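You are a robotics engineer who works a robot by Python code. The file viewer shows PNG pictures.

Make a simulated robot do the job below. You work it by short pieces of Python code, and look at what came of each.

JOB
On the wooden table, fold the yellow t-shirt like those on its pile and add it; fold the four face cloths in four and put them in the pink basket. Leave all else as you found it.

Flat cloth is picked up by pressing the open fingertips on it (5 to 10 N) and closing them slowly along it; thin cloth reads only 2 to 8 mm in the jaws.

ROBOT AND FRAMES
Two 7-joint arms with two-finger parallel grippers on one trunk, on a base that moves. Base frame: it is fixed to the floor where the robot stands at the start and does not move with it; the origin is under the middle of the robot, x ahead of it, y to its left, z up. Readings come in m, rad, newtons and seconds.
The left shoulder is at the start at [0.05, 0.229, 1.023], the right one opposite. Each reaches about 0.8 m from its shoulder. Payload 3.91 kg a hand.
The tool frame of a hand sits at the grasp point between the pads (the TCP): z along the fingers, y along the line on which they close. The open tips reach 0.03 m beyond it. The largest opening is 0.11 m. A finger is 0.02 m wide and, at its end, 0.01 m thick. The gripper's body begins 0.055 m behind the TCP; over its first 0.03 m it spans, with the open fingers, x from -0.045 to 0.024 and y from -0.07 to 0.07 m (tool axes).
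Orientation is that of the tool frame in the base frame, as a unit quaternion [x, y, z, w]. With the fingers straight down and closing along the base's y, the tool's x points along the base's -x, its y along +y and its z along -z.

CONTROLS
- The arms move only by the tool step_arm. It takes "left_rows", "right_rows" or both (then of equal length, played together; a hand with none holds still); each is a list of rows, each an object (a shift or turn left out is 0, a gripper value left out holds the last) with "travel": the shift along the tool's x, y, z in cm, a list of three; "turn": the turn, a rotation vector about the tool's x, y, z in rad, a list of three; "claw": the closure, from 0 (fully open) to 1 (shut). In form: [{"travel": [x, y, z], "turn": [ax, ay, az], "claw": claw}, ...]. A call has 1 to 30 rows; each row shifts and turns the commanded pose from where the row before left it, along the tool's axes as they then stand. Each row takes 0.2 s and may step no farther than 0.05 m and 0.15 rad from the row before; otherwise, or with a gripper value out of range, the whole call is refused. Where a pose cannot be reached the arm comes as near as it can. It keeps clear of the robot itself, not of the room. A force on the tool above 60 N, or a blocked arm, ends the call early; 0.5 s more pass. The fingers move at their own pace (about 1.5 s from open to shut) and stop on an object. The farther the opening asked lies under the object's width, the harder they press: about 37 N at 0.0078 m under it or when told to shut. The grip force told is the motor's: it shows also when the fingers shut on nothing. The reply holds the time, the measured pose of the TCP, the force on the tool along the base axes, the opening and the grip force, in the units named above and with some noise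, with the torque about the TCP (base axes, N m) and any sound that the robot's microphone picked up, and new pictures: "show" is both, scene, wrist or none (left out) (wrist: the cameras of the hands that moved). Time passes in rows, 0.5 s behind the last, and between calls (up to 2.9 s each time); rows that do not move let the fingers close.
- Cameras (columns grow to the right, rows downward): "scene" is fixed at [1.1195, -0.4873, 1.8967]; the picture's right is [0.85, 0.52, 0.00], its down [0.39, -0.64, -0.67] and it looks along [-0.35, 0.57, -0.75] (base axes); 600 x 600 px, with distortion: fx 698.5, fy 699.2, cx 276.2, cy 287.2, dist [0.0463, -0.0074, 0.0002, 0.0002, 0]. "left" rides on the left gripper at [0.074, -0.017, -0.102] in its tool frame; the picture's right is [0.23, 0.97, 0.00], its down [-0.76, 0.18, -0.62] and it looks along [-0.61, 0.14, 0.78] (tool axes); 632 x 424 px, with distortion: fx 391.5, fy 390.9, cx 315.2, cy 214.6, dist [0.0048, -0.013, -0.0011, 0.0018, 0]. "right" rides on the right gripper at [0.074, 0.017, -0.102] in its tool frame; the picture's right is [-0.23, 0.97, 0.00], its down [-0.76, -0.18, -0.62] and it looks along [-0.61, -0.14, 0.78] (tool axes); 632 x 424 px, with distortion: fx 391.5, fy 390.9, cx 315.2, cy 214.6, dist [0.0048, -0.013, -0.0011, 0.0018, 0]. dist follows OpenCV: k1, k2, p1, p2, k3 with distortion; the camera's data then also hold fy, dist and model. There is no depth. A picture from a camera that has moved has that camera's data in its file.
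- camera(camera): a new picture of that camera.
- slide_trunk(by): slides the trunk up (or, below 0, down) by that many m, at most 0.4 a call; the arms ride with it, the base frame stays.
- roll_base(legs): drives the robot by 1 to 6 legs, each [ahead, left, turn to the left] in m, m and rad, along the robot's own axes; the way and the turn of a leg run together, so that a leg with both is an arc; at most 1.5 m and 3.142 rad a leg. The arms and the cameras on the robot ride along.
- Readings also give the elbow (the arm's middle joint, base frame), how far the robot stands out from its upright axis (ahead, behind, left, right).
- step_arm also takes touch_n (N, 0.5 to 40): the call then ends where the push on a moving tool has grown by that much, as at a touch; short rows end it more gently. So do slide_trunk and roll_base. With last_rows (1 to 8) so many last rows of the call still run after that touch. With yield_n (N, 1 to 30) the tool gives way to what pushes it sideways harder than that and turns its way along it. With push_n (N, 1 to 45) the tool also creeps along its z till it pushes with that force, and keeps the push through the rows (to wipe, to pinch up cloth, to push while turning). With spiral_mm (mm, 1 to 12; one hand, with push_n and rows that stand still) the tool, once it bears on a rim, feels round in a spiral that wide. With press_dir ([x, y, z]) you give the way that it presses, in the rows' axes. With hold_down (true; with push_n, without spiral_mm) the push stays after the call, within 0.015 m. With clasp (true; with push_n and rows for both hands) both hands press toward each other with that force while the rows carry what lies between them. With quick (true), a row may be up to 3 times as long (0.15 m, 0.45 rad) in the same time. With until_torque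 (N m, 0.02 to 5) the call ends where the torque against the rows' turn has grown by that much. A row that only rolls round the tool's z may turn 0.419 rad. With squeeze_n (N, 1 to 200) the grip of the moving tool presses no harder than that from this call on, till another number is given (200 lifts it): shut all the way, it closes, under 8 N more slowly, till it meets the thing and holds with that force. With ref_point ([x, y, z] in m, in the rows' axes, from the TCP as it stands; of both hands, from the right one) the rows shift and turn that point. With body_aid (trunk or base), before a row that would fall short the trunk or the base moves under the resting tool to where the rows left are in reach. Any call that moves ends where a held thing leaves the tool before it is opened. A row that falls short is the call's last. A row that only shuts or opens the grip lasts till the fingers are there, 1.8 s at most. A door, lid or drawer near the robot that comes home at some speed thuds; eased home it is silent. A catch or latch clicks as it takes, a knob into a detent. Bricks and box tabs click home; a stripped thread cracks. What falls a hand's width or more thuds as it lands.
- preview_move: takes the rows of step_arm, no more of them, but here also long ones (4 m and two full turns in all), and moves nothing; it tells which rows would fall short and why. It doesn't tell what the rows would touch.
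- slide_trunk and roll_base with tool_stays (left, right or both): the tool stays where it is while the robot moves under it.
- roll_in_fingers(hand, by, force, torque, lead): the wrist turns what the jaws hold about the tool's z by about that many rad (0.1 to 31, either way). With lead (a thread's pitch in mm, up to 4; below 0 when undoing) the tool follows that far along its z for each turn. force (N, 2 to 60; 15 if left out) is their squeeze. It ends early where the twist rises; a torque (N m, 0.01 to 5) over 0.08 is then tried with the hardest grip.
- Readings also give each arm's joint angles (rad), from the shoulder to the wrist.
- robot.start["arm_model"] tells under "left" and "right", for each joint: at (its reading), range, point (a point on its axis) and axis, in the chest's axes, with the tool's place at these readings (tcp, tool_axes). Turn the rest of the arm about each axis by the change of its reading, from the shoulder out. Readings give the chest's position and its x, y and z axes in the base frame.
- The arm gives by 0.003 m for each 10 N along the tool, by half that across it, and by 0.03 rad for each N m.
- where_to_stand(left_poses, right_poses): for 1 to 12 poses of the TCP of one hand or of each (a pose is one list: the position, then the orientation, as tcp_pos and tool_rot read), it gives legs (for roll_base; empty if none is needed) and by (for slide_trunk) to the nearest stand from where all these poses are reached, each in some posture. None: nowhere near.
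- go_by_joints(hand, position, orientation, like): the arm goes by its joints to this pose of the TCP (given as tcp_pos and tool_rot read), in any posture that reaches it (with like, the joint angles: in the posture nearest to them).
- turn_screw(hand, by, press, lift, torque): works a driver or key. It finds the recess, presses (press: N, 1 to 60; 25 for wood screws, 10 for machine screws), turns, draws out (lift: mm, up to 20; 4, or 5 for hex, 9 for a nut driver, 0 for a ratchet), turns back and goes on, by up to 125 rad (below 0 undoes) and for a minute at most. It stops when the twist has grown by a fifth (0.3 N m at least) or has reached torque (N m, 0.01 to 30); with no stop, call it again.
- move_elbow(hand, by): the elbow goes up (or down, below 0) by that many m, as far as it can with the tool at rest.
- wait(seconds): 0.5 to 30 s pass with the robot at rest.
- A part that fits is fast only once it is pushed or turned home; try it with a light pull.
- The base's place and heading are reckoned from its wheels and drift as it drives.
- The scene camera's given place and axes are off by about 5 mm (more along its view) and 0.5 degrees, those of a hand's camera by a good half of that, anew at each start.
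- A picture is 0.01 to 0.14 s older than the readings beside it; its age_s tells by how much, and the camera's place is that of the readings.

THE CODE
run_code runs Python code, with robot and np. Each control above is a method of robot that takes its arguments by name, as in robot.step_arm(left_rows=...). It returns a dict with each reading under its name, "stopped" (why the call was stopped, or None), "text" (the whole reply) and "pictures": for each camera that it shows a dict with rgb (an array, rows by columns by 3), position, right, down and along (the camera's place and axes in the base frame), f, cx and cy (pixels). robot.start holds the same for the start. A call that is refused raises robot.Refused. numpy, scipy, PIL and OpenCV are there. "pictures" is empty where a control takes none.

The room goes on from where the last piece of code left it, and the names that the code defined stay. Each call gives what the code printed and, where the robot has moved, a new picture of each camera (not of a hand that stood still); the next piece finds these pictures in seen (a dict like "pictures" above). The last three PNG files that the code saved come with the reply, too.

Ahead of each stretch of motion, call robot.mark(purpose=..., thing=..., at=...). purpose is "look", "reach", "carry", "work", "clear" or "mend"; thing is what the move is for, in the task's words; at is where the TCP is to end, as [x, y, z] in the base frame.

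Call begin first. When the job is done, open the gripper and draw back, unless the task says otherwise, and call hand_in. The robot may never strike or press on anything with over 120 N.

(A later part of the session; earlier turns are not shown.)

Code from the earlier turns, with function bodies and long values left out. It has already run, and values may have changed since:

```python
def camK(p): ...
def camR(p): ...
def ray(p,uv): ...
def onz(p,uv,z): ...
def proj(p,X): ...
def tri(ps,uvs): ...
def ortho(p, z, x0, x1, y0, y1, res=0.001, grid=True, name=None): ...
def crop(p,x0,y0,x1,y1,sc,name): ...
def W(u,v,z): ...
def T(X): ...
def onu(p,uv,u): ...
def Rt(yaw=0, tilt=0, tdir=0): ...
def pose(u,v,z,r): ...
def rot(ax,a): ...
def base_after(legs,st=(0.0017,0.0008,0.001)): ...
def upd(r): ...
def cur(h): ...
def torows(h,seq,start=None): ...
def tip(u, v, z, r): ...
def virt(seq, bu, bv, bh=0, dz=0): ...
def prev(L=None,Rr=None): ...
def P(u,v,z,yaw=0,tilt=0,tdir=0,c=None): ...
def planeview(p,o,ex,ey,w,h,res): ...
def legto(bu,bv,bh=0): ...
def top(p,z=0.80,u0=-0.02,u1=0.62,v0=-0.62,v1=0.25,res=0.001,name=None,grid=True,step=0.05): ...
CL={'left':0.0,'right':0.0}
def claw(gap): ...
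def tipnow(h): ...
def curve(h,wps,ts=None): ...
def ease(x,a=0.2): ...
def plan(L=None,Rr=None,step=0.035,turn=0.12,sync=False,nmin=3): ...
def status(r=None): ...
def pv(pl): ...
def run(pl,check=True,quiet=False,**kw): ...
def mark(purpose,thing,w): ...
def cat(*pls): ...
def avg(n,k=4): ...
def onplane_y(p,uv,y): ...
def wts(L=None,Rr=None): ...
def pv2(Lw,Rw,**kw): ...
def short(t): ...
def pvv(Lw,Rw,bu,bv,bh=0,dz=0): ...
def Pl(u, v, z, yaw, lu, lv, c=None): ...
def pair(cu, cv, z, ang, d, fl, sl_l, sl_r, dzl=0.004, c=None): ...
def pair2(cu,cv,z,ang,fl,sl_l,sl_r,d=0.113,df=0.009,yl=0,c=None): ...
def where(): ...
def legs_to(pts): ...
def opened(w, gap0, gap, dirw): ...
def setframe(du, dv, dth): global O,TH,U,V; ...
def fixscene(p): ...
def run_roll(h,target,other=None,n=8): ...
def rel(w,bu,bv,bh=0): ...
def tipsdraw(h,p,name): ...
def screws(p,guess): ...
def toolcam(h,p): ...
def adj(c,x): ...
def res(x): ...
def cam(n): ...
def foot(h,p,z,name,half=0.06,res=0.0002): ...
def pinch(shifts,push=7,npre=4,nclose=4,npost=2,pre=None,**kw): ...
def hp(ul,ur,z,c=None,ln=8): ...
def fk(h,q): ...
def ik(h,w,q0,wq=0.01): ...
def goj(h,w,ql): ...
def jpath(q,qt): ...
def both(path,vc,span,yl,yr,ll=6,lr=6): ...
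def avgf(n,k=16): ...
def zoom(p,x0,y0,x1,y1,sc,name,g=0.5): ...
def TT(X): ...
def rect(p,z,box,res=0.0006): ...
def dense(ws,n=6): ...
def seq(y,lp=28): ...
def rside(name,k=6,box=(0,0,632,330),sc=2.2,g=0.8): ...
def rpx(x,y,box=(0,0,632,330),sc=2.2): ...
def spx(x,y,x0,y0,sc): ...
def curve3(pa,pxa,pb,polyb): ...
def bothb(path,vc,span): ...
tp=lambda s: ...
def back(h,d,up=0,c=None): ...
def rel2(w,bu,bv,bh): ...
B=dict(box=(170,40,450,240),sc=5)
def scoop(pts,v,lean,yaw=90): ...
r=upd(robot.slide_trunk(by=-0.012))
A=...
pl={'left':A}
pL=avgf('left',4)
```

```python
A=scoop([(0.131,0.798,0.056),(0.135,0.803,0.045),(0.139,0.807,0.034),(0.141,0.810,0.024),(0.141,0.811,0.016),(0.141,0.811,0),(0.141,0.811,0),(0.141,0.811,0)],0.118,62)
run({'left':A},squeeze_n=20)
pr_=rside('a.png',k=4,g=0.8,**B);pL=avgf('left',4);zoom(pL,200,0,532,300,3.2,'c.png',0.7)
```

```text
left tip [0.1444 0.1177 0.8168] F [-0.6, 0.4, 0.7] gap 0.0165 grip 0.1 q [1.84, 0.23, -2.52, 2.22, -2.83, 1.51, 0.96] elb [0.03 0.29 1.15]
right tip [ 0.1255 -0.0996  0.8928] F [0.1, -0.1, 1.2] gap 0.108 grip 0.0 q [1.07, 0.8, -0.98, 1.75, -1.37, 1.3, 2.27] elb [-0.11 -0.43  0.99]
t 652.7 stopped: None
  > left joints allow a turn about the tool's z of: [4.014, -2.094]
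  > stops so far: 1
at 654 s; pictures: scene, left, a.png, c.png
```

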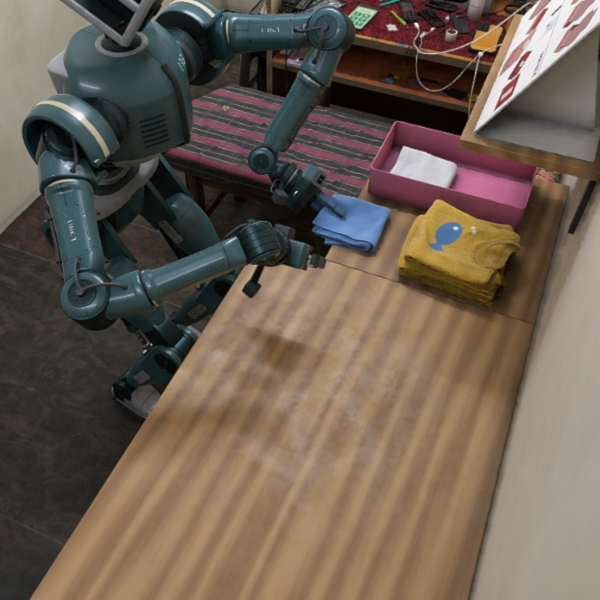

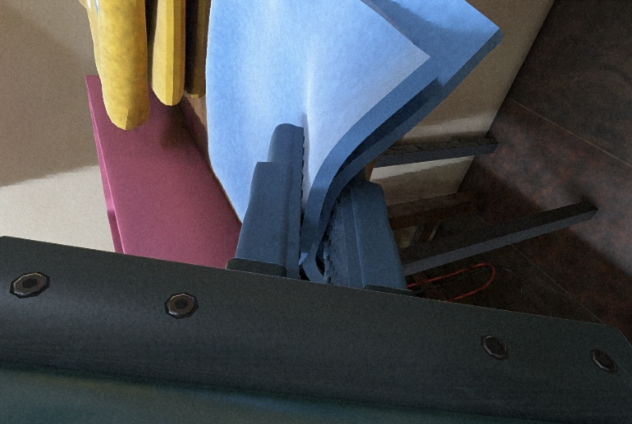

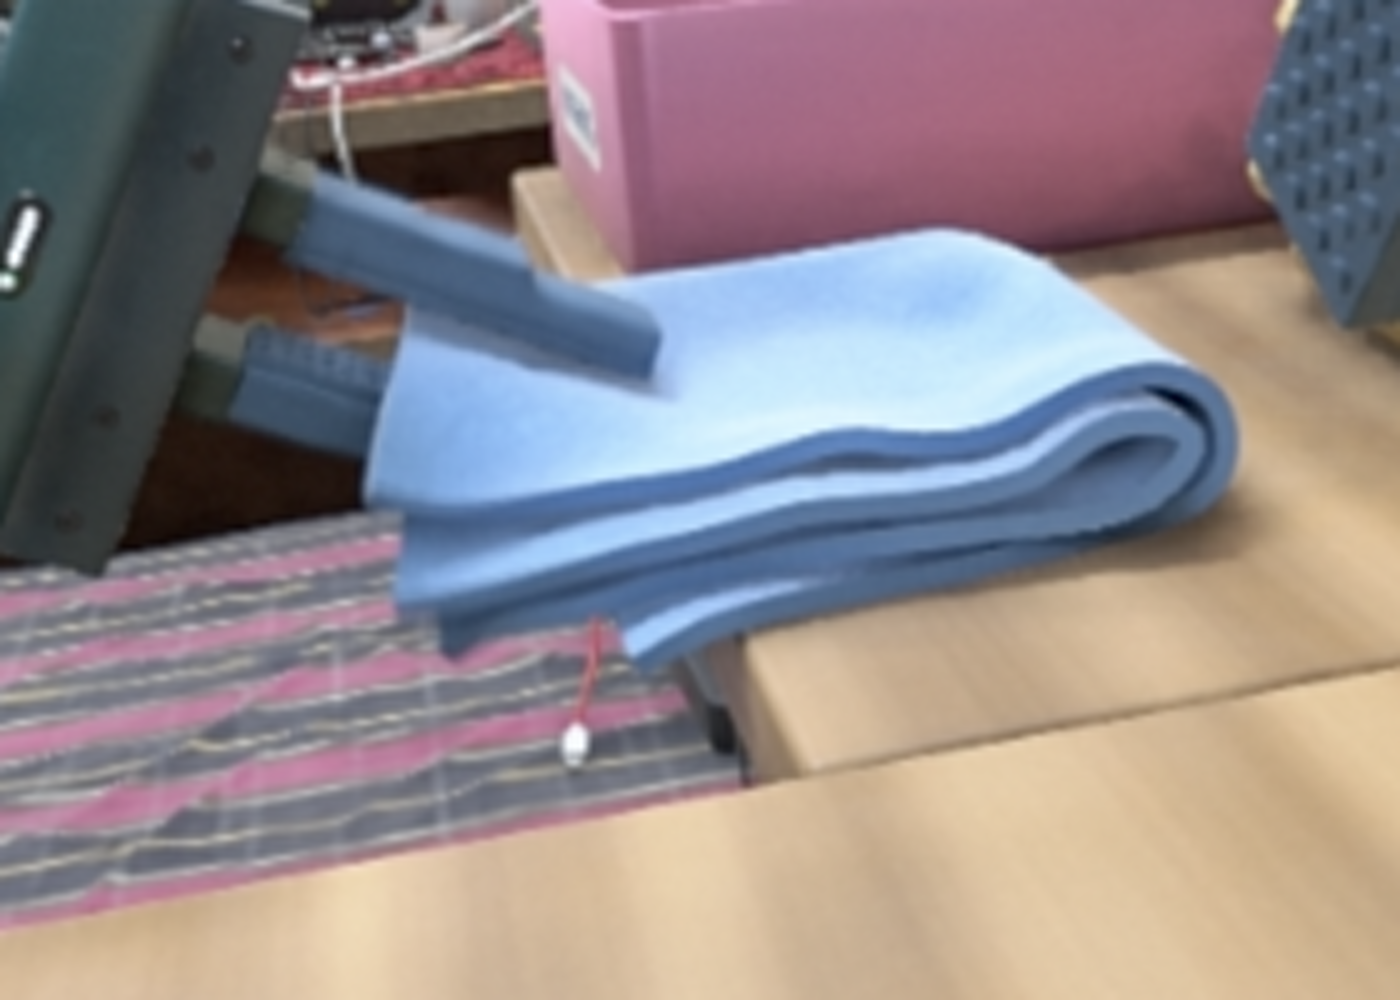

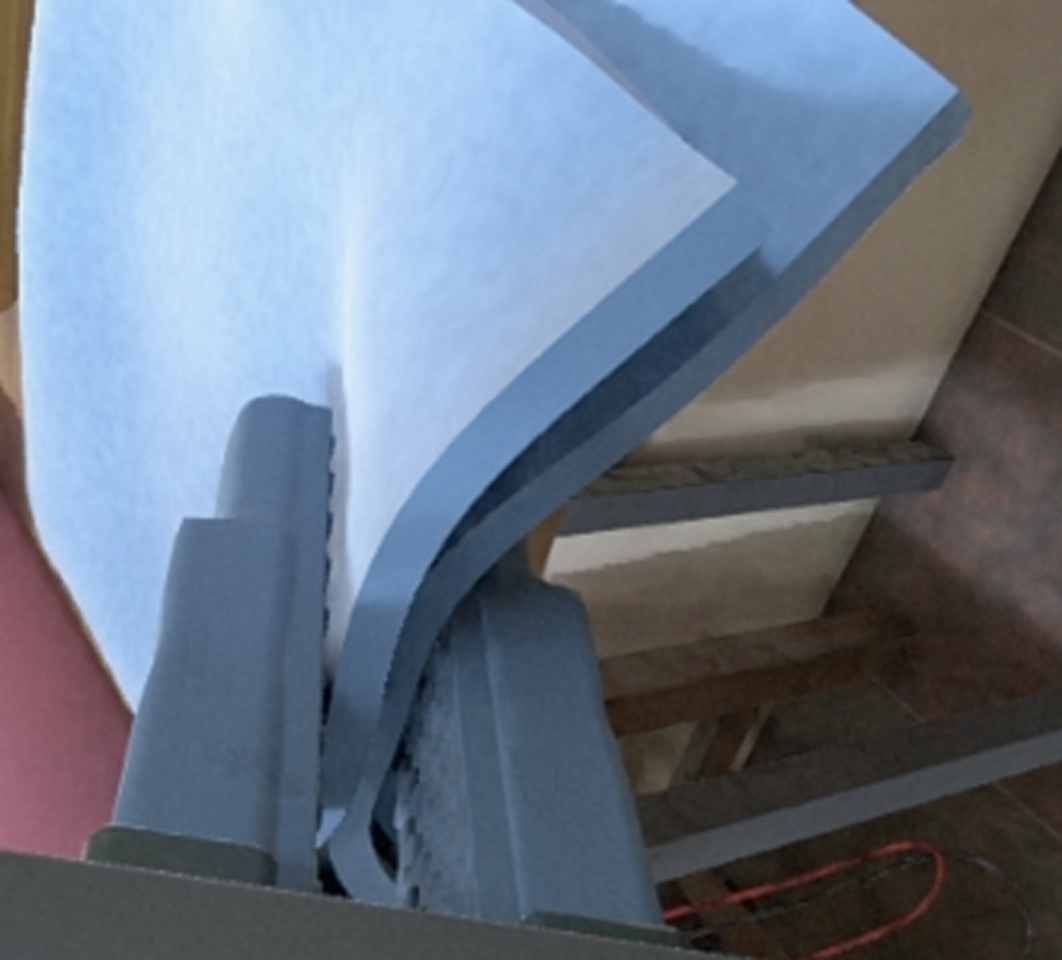

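```python
L=[P(0.15,0.118,0.875,90,58),P(0.175,0.145,0.985,90,52),P(0.255,0.275,1.01,90,50),P(0.34,0.333,0.985,90,50),P(0.405,0.335,0.925,90,50)]
pl=plan(L,step=0.03);print(len(pl['left']),pv(pl)[:200])
mark('carry','blue face cloth',P(0.402,0.335,0.825,90,36));run(pl)
ps_=avgf('scene',4);zoom(ps_,360,90,560,250,5,'b.png',0.8);pL=avgf('left',3);top(pL,z=0.884,u0=0.14,u1=0.56,v0=0.18,v1=0.48,res=0.0005,name='c.png',step=0.02)
```

```text
27 every row is in reach
left tip [0.4041 0.3367 0.9238] F [-0.6, 0.1, -0.1] gap 0.0098 grip 17.9 q [1.85, 0.8, -2.11, 1.27, -1.92, 0.59, -0.7] elb [-0.03  0.45  1.14]
right tip [ 0.1256 -0.0996  0.8929] F [-0.2, -0.2, 1.0] gap 0.108 grip 0.0 q [1.07, 0.8, -0.98, 1.75, -1.37, 1.3, 2.27] elb [-0.11 -0.43  0.98]
t 659.7 stopped: None
  > left joints allow a turn about the tool's z of: [2.443, -4.014]
  > stops so far: 1
at 660 s; pictures: scene, left, b.png, c.png
```

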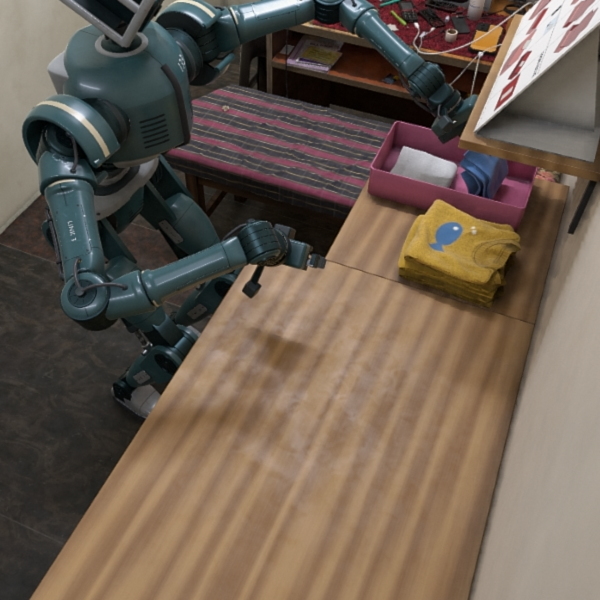

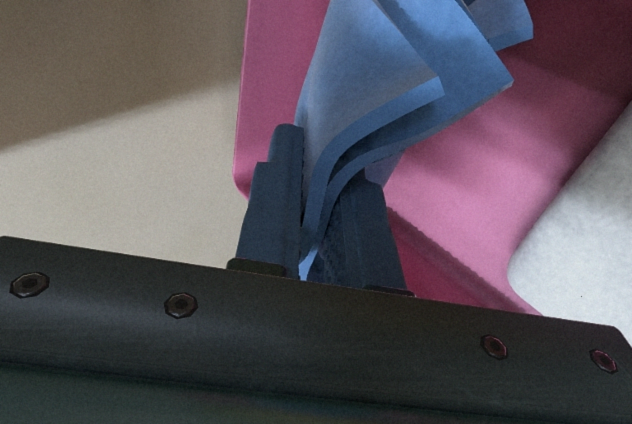

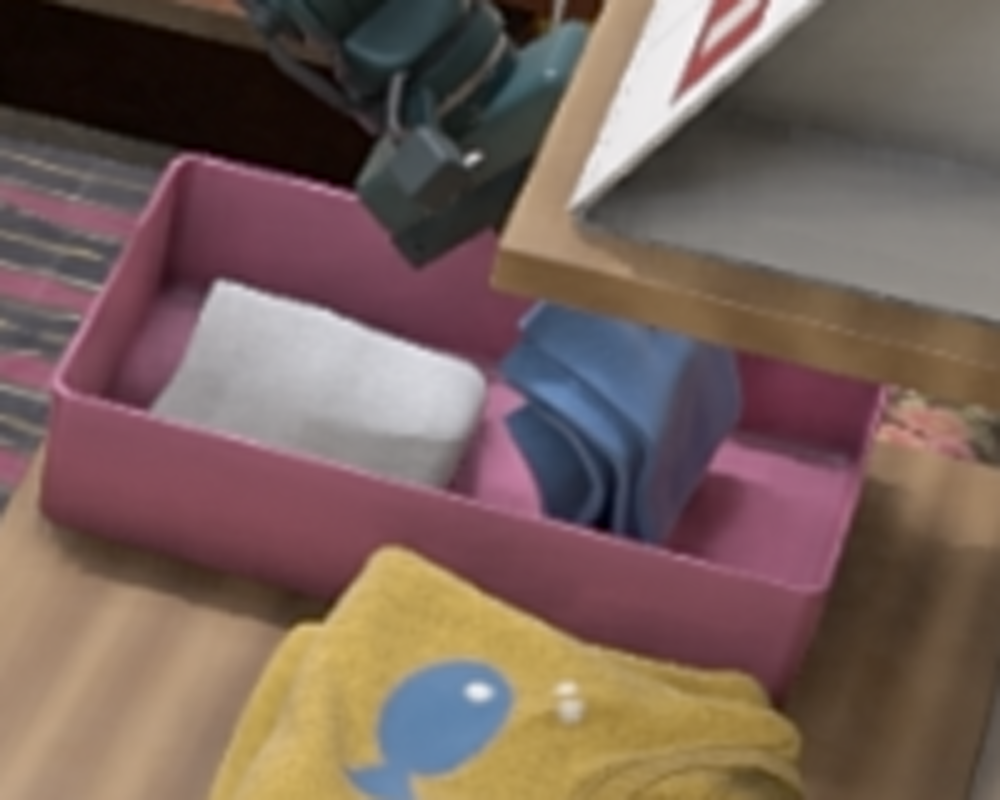

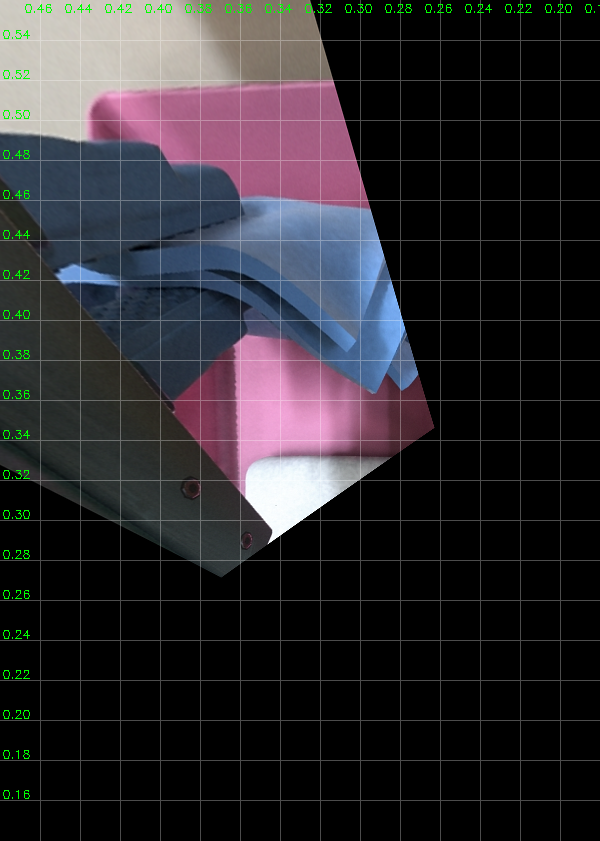

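```python
L=[P(0.452,0.335,0.922,90,52),P(0.455,0.335,0.90,90,52),P(0.433,0.335,0.862,90,46),P(0.406,0.335,0.828,90,37)]
pl=plan(L,step=0.018);print(len(pl['left']),pv(pl)[:200]);run(pl)
ps_=avgf('scene',4);zoom(ps_,360,90,560,250,5,'b.png',0.8)
```

```text
12 every row is in reach
left tip [0.4057 0.3349 0.8287] F [0.3, 0.1, 2.1] gap 0.0099 grip 18.6 q [1.64, 0.66, -2.04, 1.0, -1.62, 0.65, -1.03] elb [-0.    0.41  1.09]
right tip [ 0.1254 -0.0997  0.8929] F [-0.2, -0.1, 1.0] gap 0.108 grip 0.1 q [1.07, 0.8, -0.98, 1.75, -1.37, 1.3, 2.27] elb [-0.11 -0.43  0.98]
t 662.9 stopped: None
  > left joints allow a turn about the tool's z of: [1.92, -4.014]
  > stops so far: 1
at 663 s; pictures: scene, left, b.png
```

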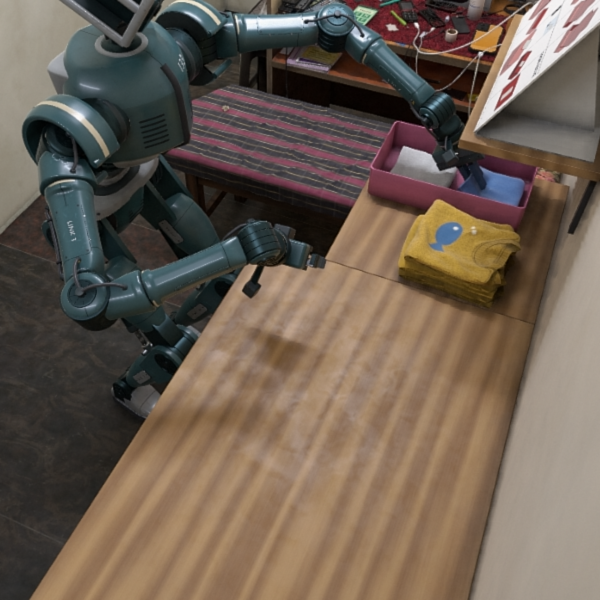

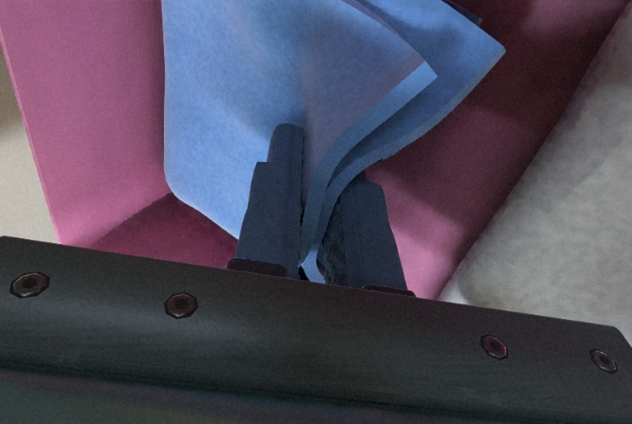

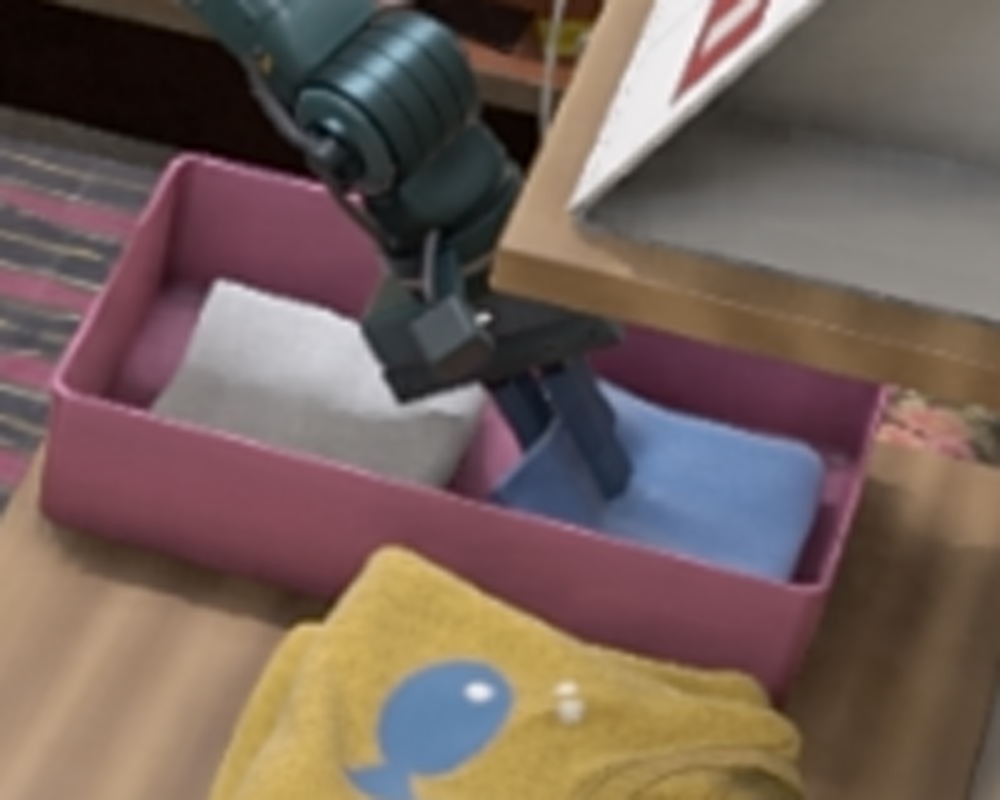

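```python
mark('clear','blue face cloth',P(0.35,0.335,0.895,90,37))
run({'left':[P(0.407,0.335,0.833,90,37,0,claw(0.02)),P(0.408,0.335,0.836,90,37,0,claw(0.03)),P(0.408,0.335,0.836,90,37,0,claw(0.03))]},quiet=True)
L=[P(0.385,0.335,0.853,90,37),P(0.36,0.333,0.88,90,36),P(0.355,0.31,0.915,91,32),Pl(0.375,0.275,0.925,92,28,0,claw(0.06))]
pl=plan(L,step=0.02);print(len(pl['left']),pv(pl)[:200]);run(pl)
v2=avgf('left',12);zoom(v2,160,0,632,280,3,'a.png',0.55);top(v2,z=0.825,u0=0.18,u1=0.55,v0=0.22,v1=0.45,res=0.0004,name='c.png',step=0.02)
```

```text
11 every row is in reach
left tip [0.3749 0.2752 0.9247] F [-0.1, 0.0, 0.0] gap 0.0606 grip 0.0 q [1.85, 0.6, -2.01, 1.07, -1.48, 1.02, -0.99] elb [-0.    0.39  1.15]
right tip [ 0.1257 -0.0995  0.8929] F [0.0, -0.1, 1.1] gap 0.108 grip 0.0 q [1.07, 0.8, -0.98, 1.75, -1.37, 1.3, 2.27] elb [-0.11 -0.43  0.98]
t 666.7 stopped: None
  > left joints allow a turn about the tool's z of: [1.92, -4.014]
  > stops so far: 1
at 667 s; pictures: scene, left, a.png, c.png
```

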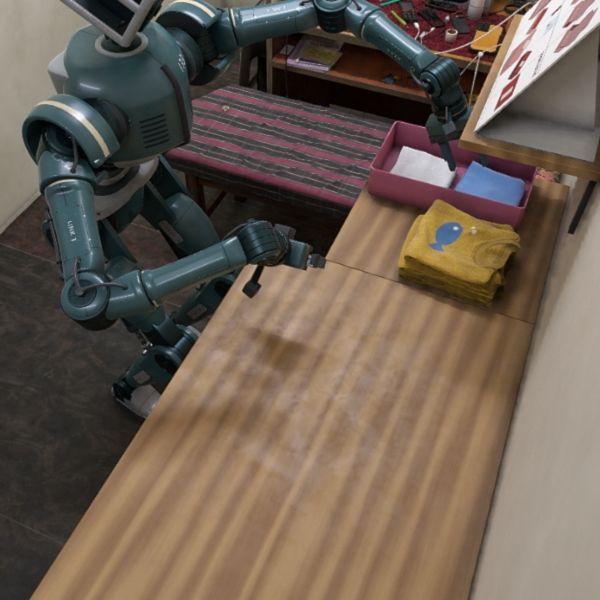

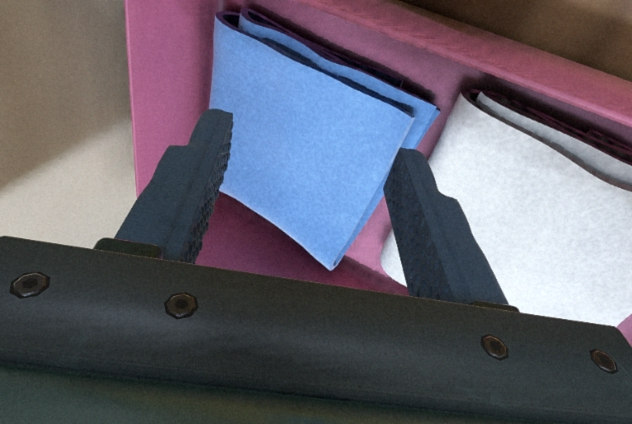

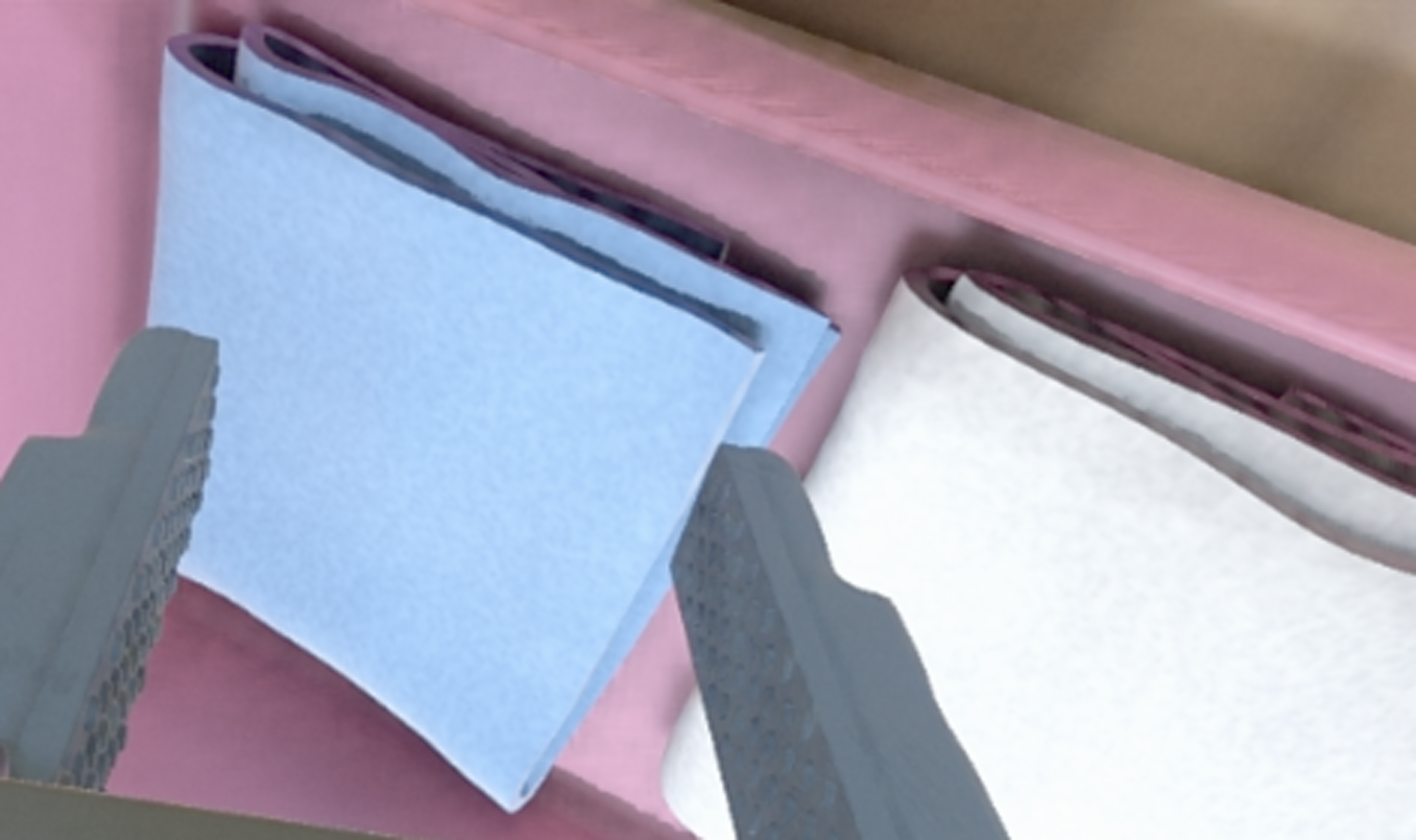

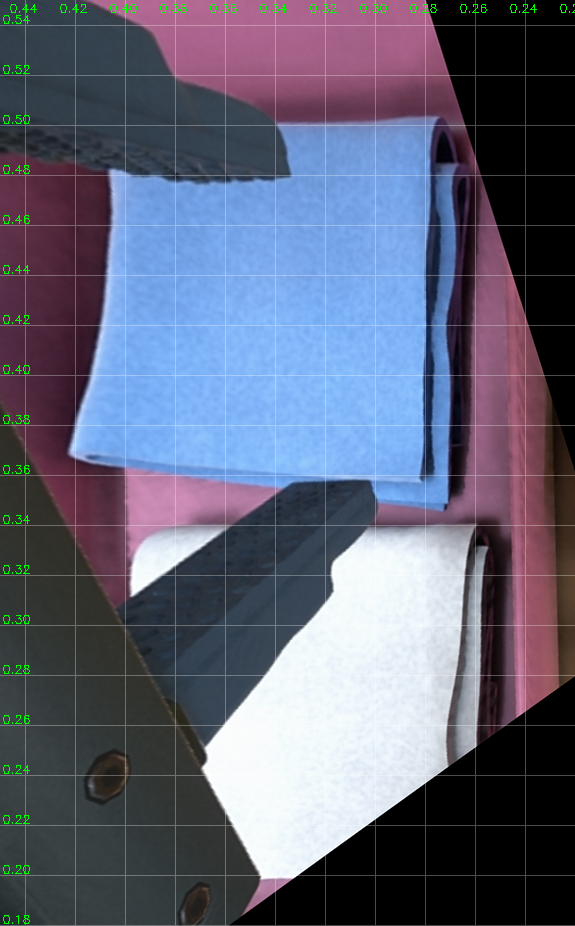

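```python
L=[P(0.29,0.305,0.915,50,14),P(0.225,0.322,0.875,8,4,0,claw(0.046)),P(0.219,0.322,0.834,0,2)]
pl=plan(L,step=0.03,turn=0.14);print(len(pl['left']),pv(pl)[:200])
mark('mend','white face cloth',L[-1]);run(pl)
p=avg('left',4);foot('left',p,0.822,'a.png',half=0.08)
```

```text
16 every row is in reach
left tip [0.2198 0.3221 0.8333] F [0.0, -0.4, 0.3] gap 0.0456 grip 0.0 q [1.81, 0.86, -2.04, 1.43, -1.4, 1.27, -2.57] elb [-0.05  0.46  1.13]
right tip [ 0.1256 -0.0996  0.8928] F [-0.2, -0.3, 1.0] gap 0.108 grip 0.0 q [1.07, 0.8, -0.98, 1.75, -1.37, 1.3, 2.27] elb [-0.11 -0.43  0.98]
t 670.5 stopped: None
  > left joints allow a turn about the tool's z of: [0.349, -5.585]
  > stops so far: 1
at 670 s; pictures: scene, left, a.png
```

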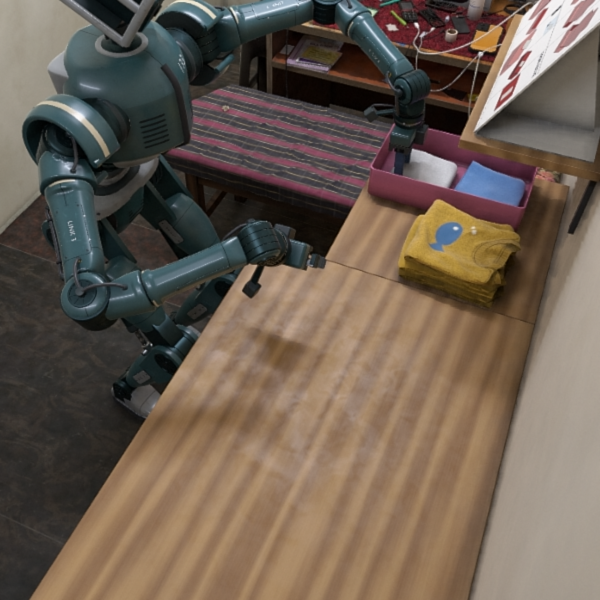

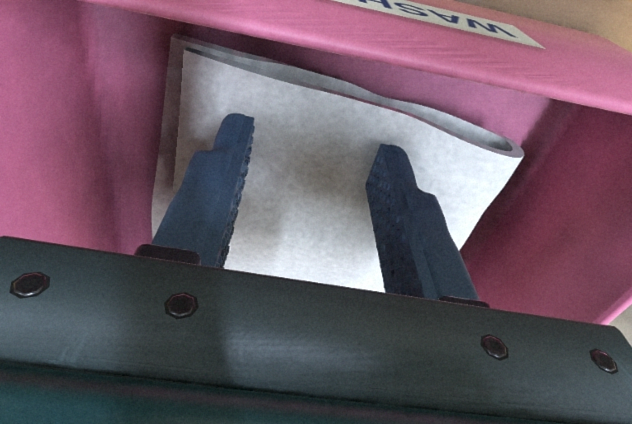

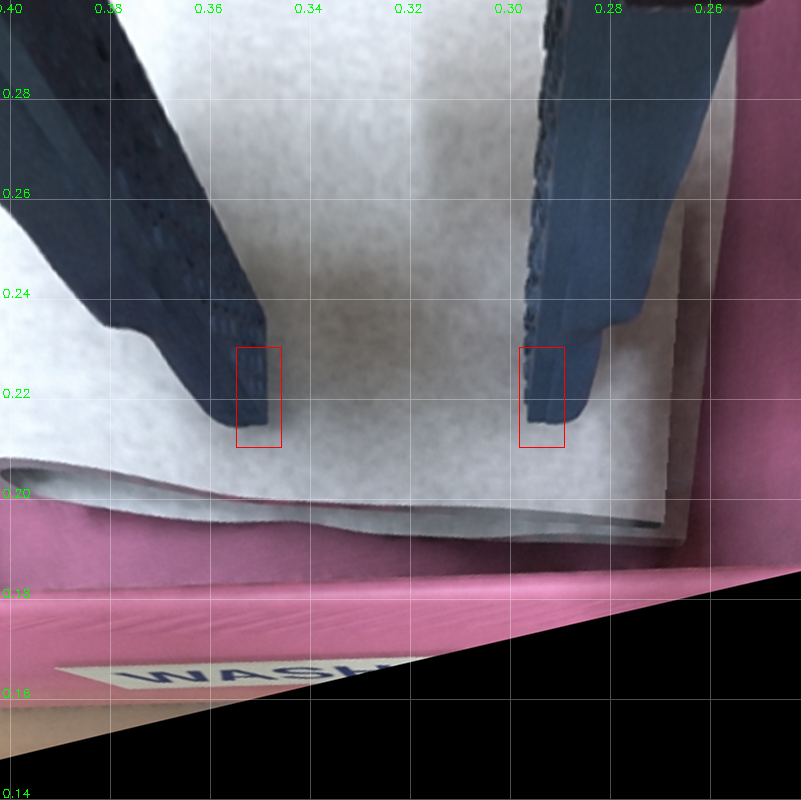

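```python
run({'left':[P(0.214,0.323,0.826,0,2)]},quiet=True)
r=pinch({'left':(0,0)},push=7,npre=4,nclose=7,npost=3,squeeze_n=18)
p=avgf('left',4);zoom(p,170,20,500,240,4,'a.png',0.8)
```

```text
left tip [0.215  0.3224 0.8191] F [-0.4, -1.1, 7.3] gap 0.0083 grip 17.3 q [1.78, 0.87, -2.04, 1.43, -1.4, 1.26, -2.57] elb [-0.05  0.46  1.12]
right tip [ 0.1252 -0.0999  0.8931] F [-0.2, -0.2, 1.0] gap 0.108 grip 0.1 q [1.07, 0.8, -0.98, 1.75, -1.37, 1.3, 2.27] elb [-0.11 -0.43  0.98]
t 676.0 stopped: None
  > left joints allow a turn about the tool's z of: [0.349, -5.585]
  > stops so far: 1
at 676 s; pictures: scene, left, a.png
```

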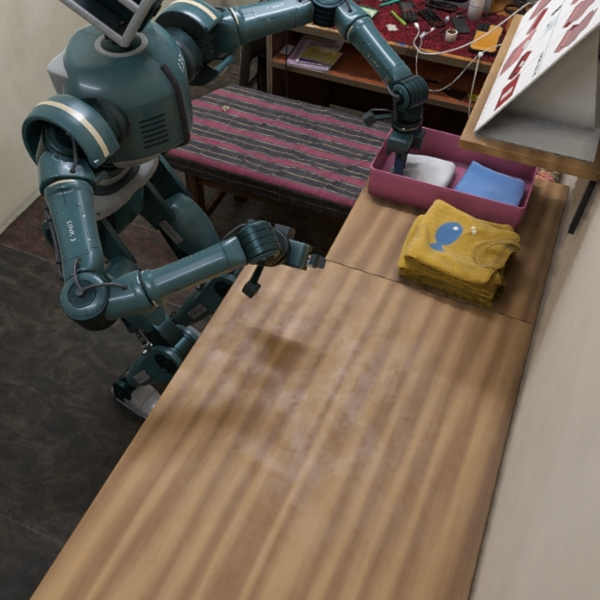

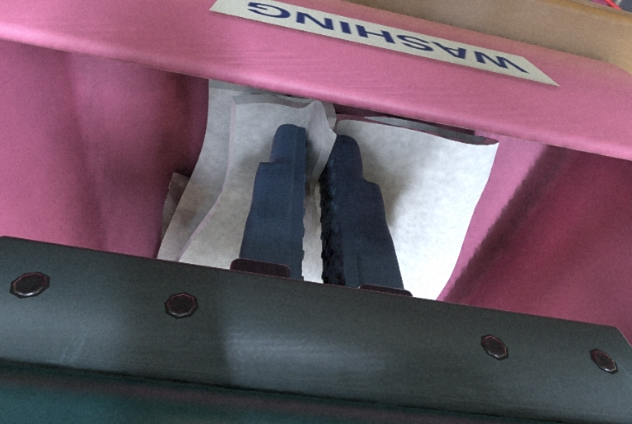

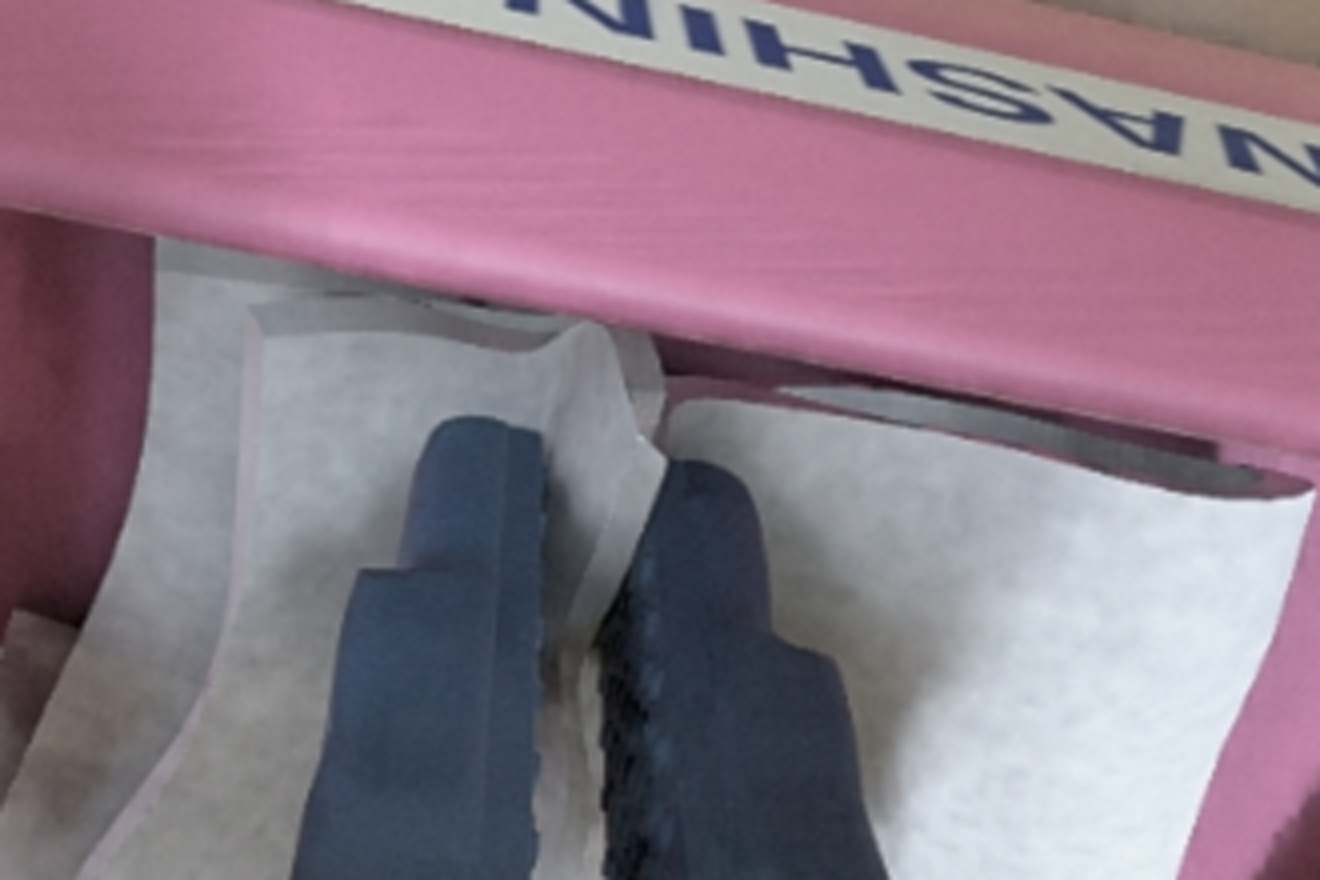

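```python
pl=plan([P(0.222,0.323,0.89,0,6)],step=0.02);run(pl,squeeze_n=25)
p=avgf('left',3);zoom(p,150,0,520,260,3.6,'a.png',0.8);ps_=avgf('scene',4);zoom(ps_,360,90,500,220,7,'b.png',0.8)
```

```text
left tip [0.2209 0.3237 0.8861] F [0.0, -0.1, -0.2] gap 0.0074 grip 25.8 q [1.9, 0.91, -1.99, 1.49, -1.42, 1.35, -2.54] elb [-0.06  0.47  1.14]
right tip [ 0.1256 -0.0996  0.8929] F [-0.1, -0.2, 0.7] gap 0.108 grip 0.1 q [1.07, 0.8, -0.98, 1.75, -1.37, 1.3, 2.27] elb [-0.11 -0.43  0.98]
t 677.5 stopped: None
  > left joints allow a turn about the tool's z of: [0.349, -5.585]
  > stops so far: 1
at 678 s; pictures: scene, left, a.png, b.png
```

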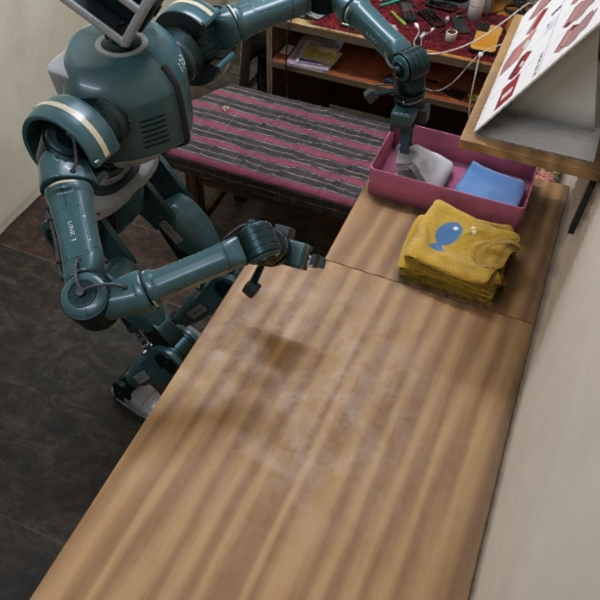

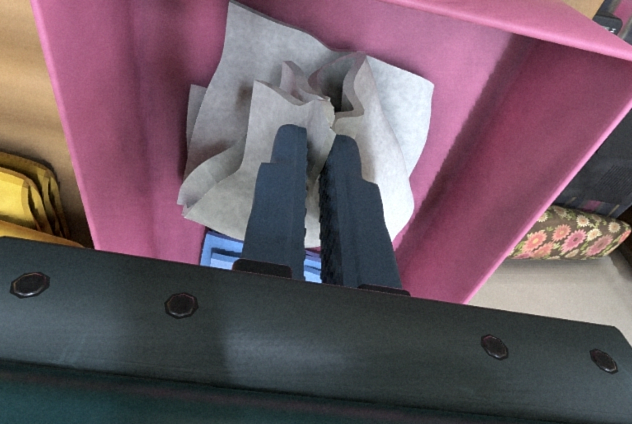

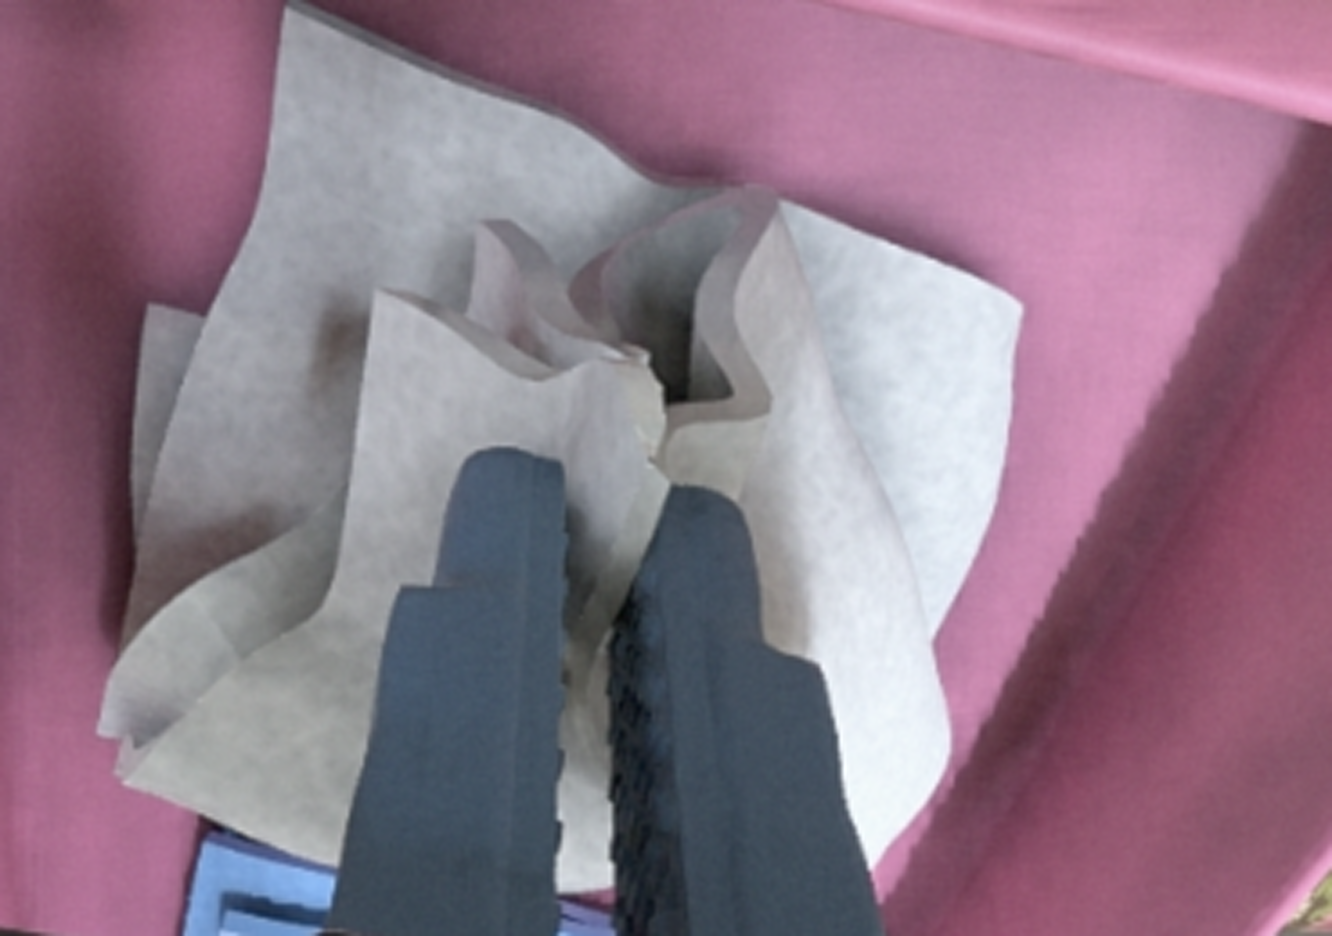

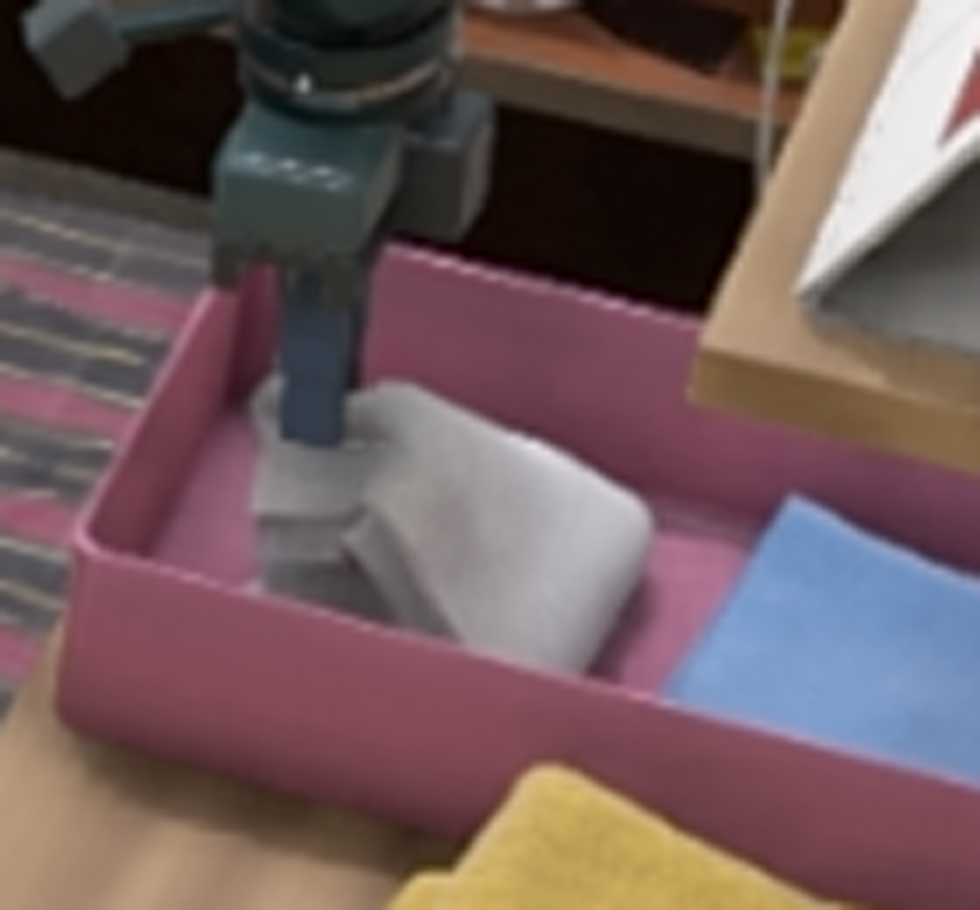

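```python
p=avgf('left',8);top(p,z=0.814,u0=0.17,u1=0.37,v0=0.22,v1=0.43,res=0.0002,name='a.png',step=0.02);zoom(p,170,60,260,220,7,'b.png',0.7)
```

```text
at 678 s; pictures: a.png, b.png
```

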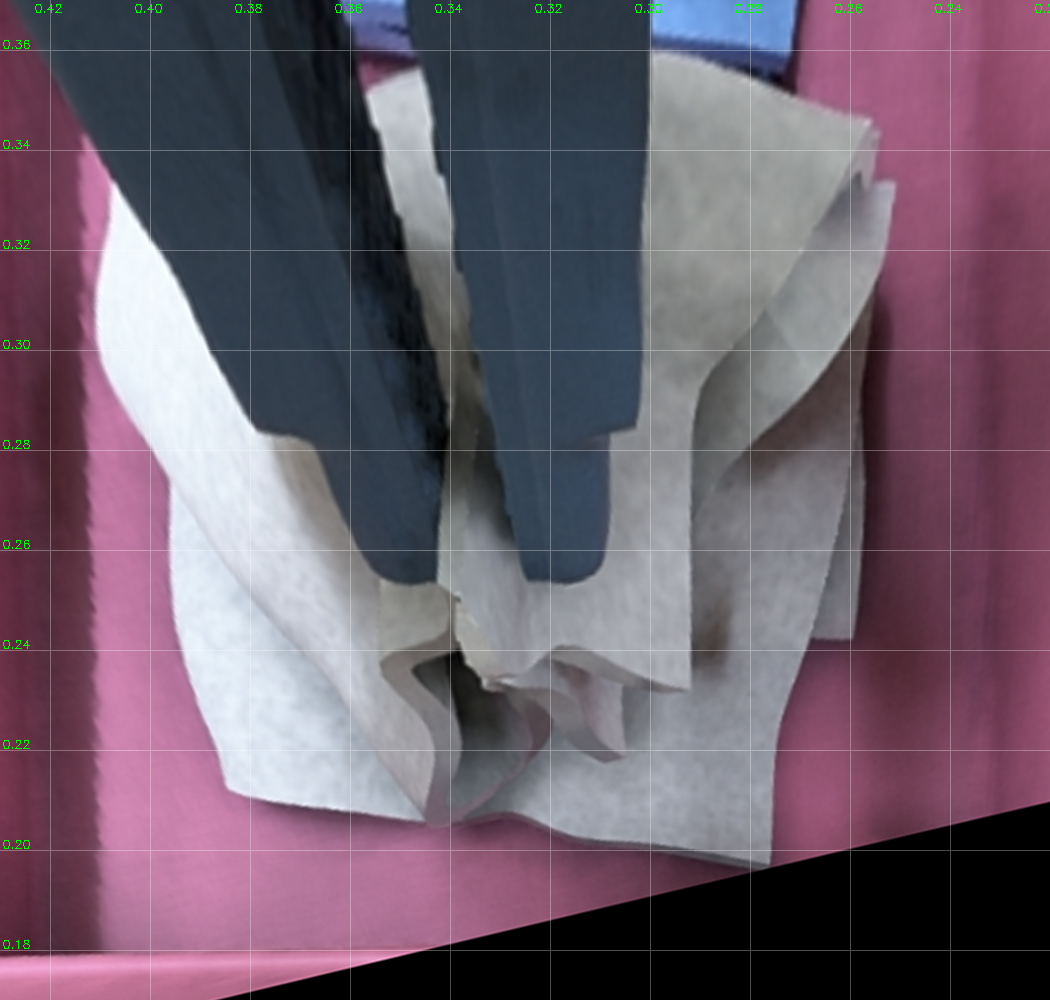

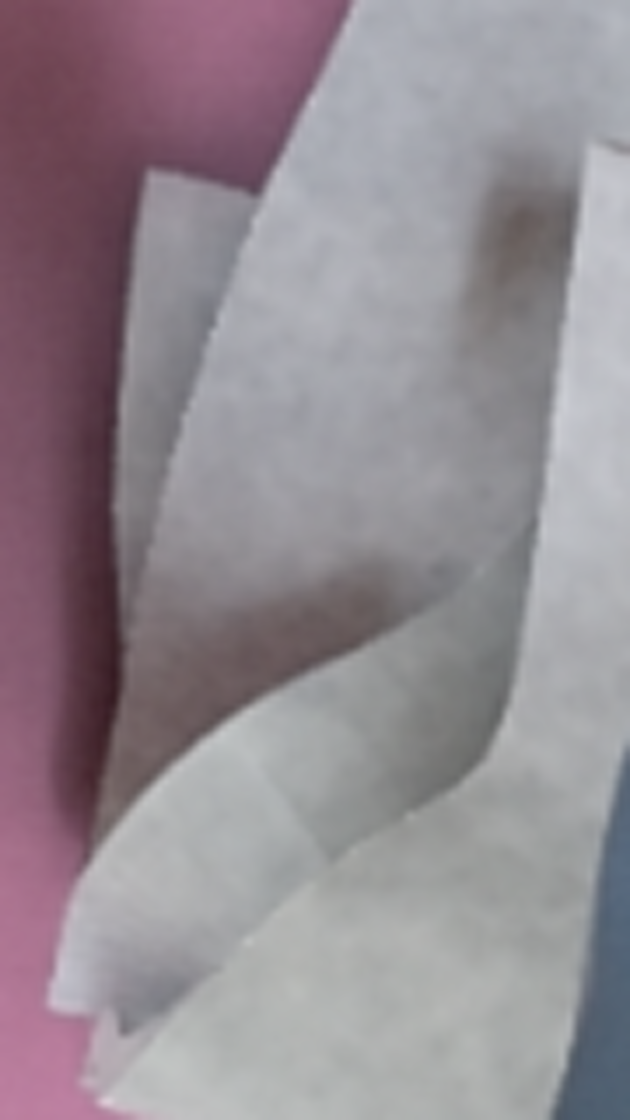

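```python
ws=[P(0.228,0.323,0.99,0,12),P(0.222,0.315,1.10,0,18),P(0.18,0.235,1.15,0,20),P(0.10,0.135,1.11,0,14),P(0.075,0.115,1.01,0,8)]
pl=plan(ws,step=0.03);print(len(pl['left']),pv(pl)[:200])
mark('mend','white face cloth',ws[-1]);run(pl)
```

```text
28 every row is in reach
left tip [0.0736 0.1155 1.0085] F [-0.1, -0.2, -0.3] gap 0.0074 grip 26.1 q [2.21, 0.62, -1.83, 1.98, -1.2, 1.47, -1.8] elb [-0.05  0.4   1.24]
right tip [ 0.1256 -0.0994  0.893 ] F [-0.1, -0.1, 0.9] gap 0.108 grip 0.0 q [1.07, 0.8, -0.98, 1.75, -1.37, 1.3, 2.27] elb [-0.11 -0.43  0.98]
t 683.6 stopped: None
  > left joints allow a turn about the tool's z of: [1.222, -5.236]
  > stops so far: 1
at 684 s; pictures: scene, left
```

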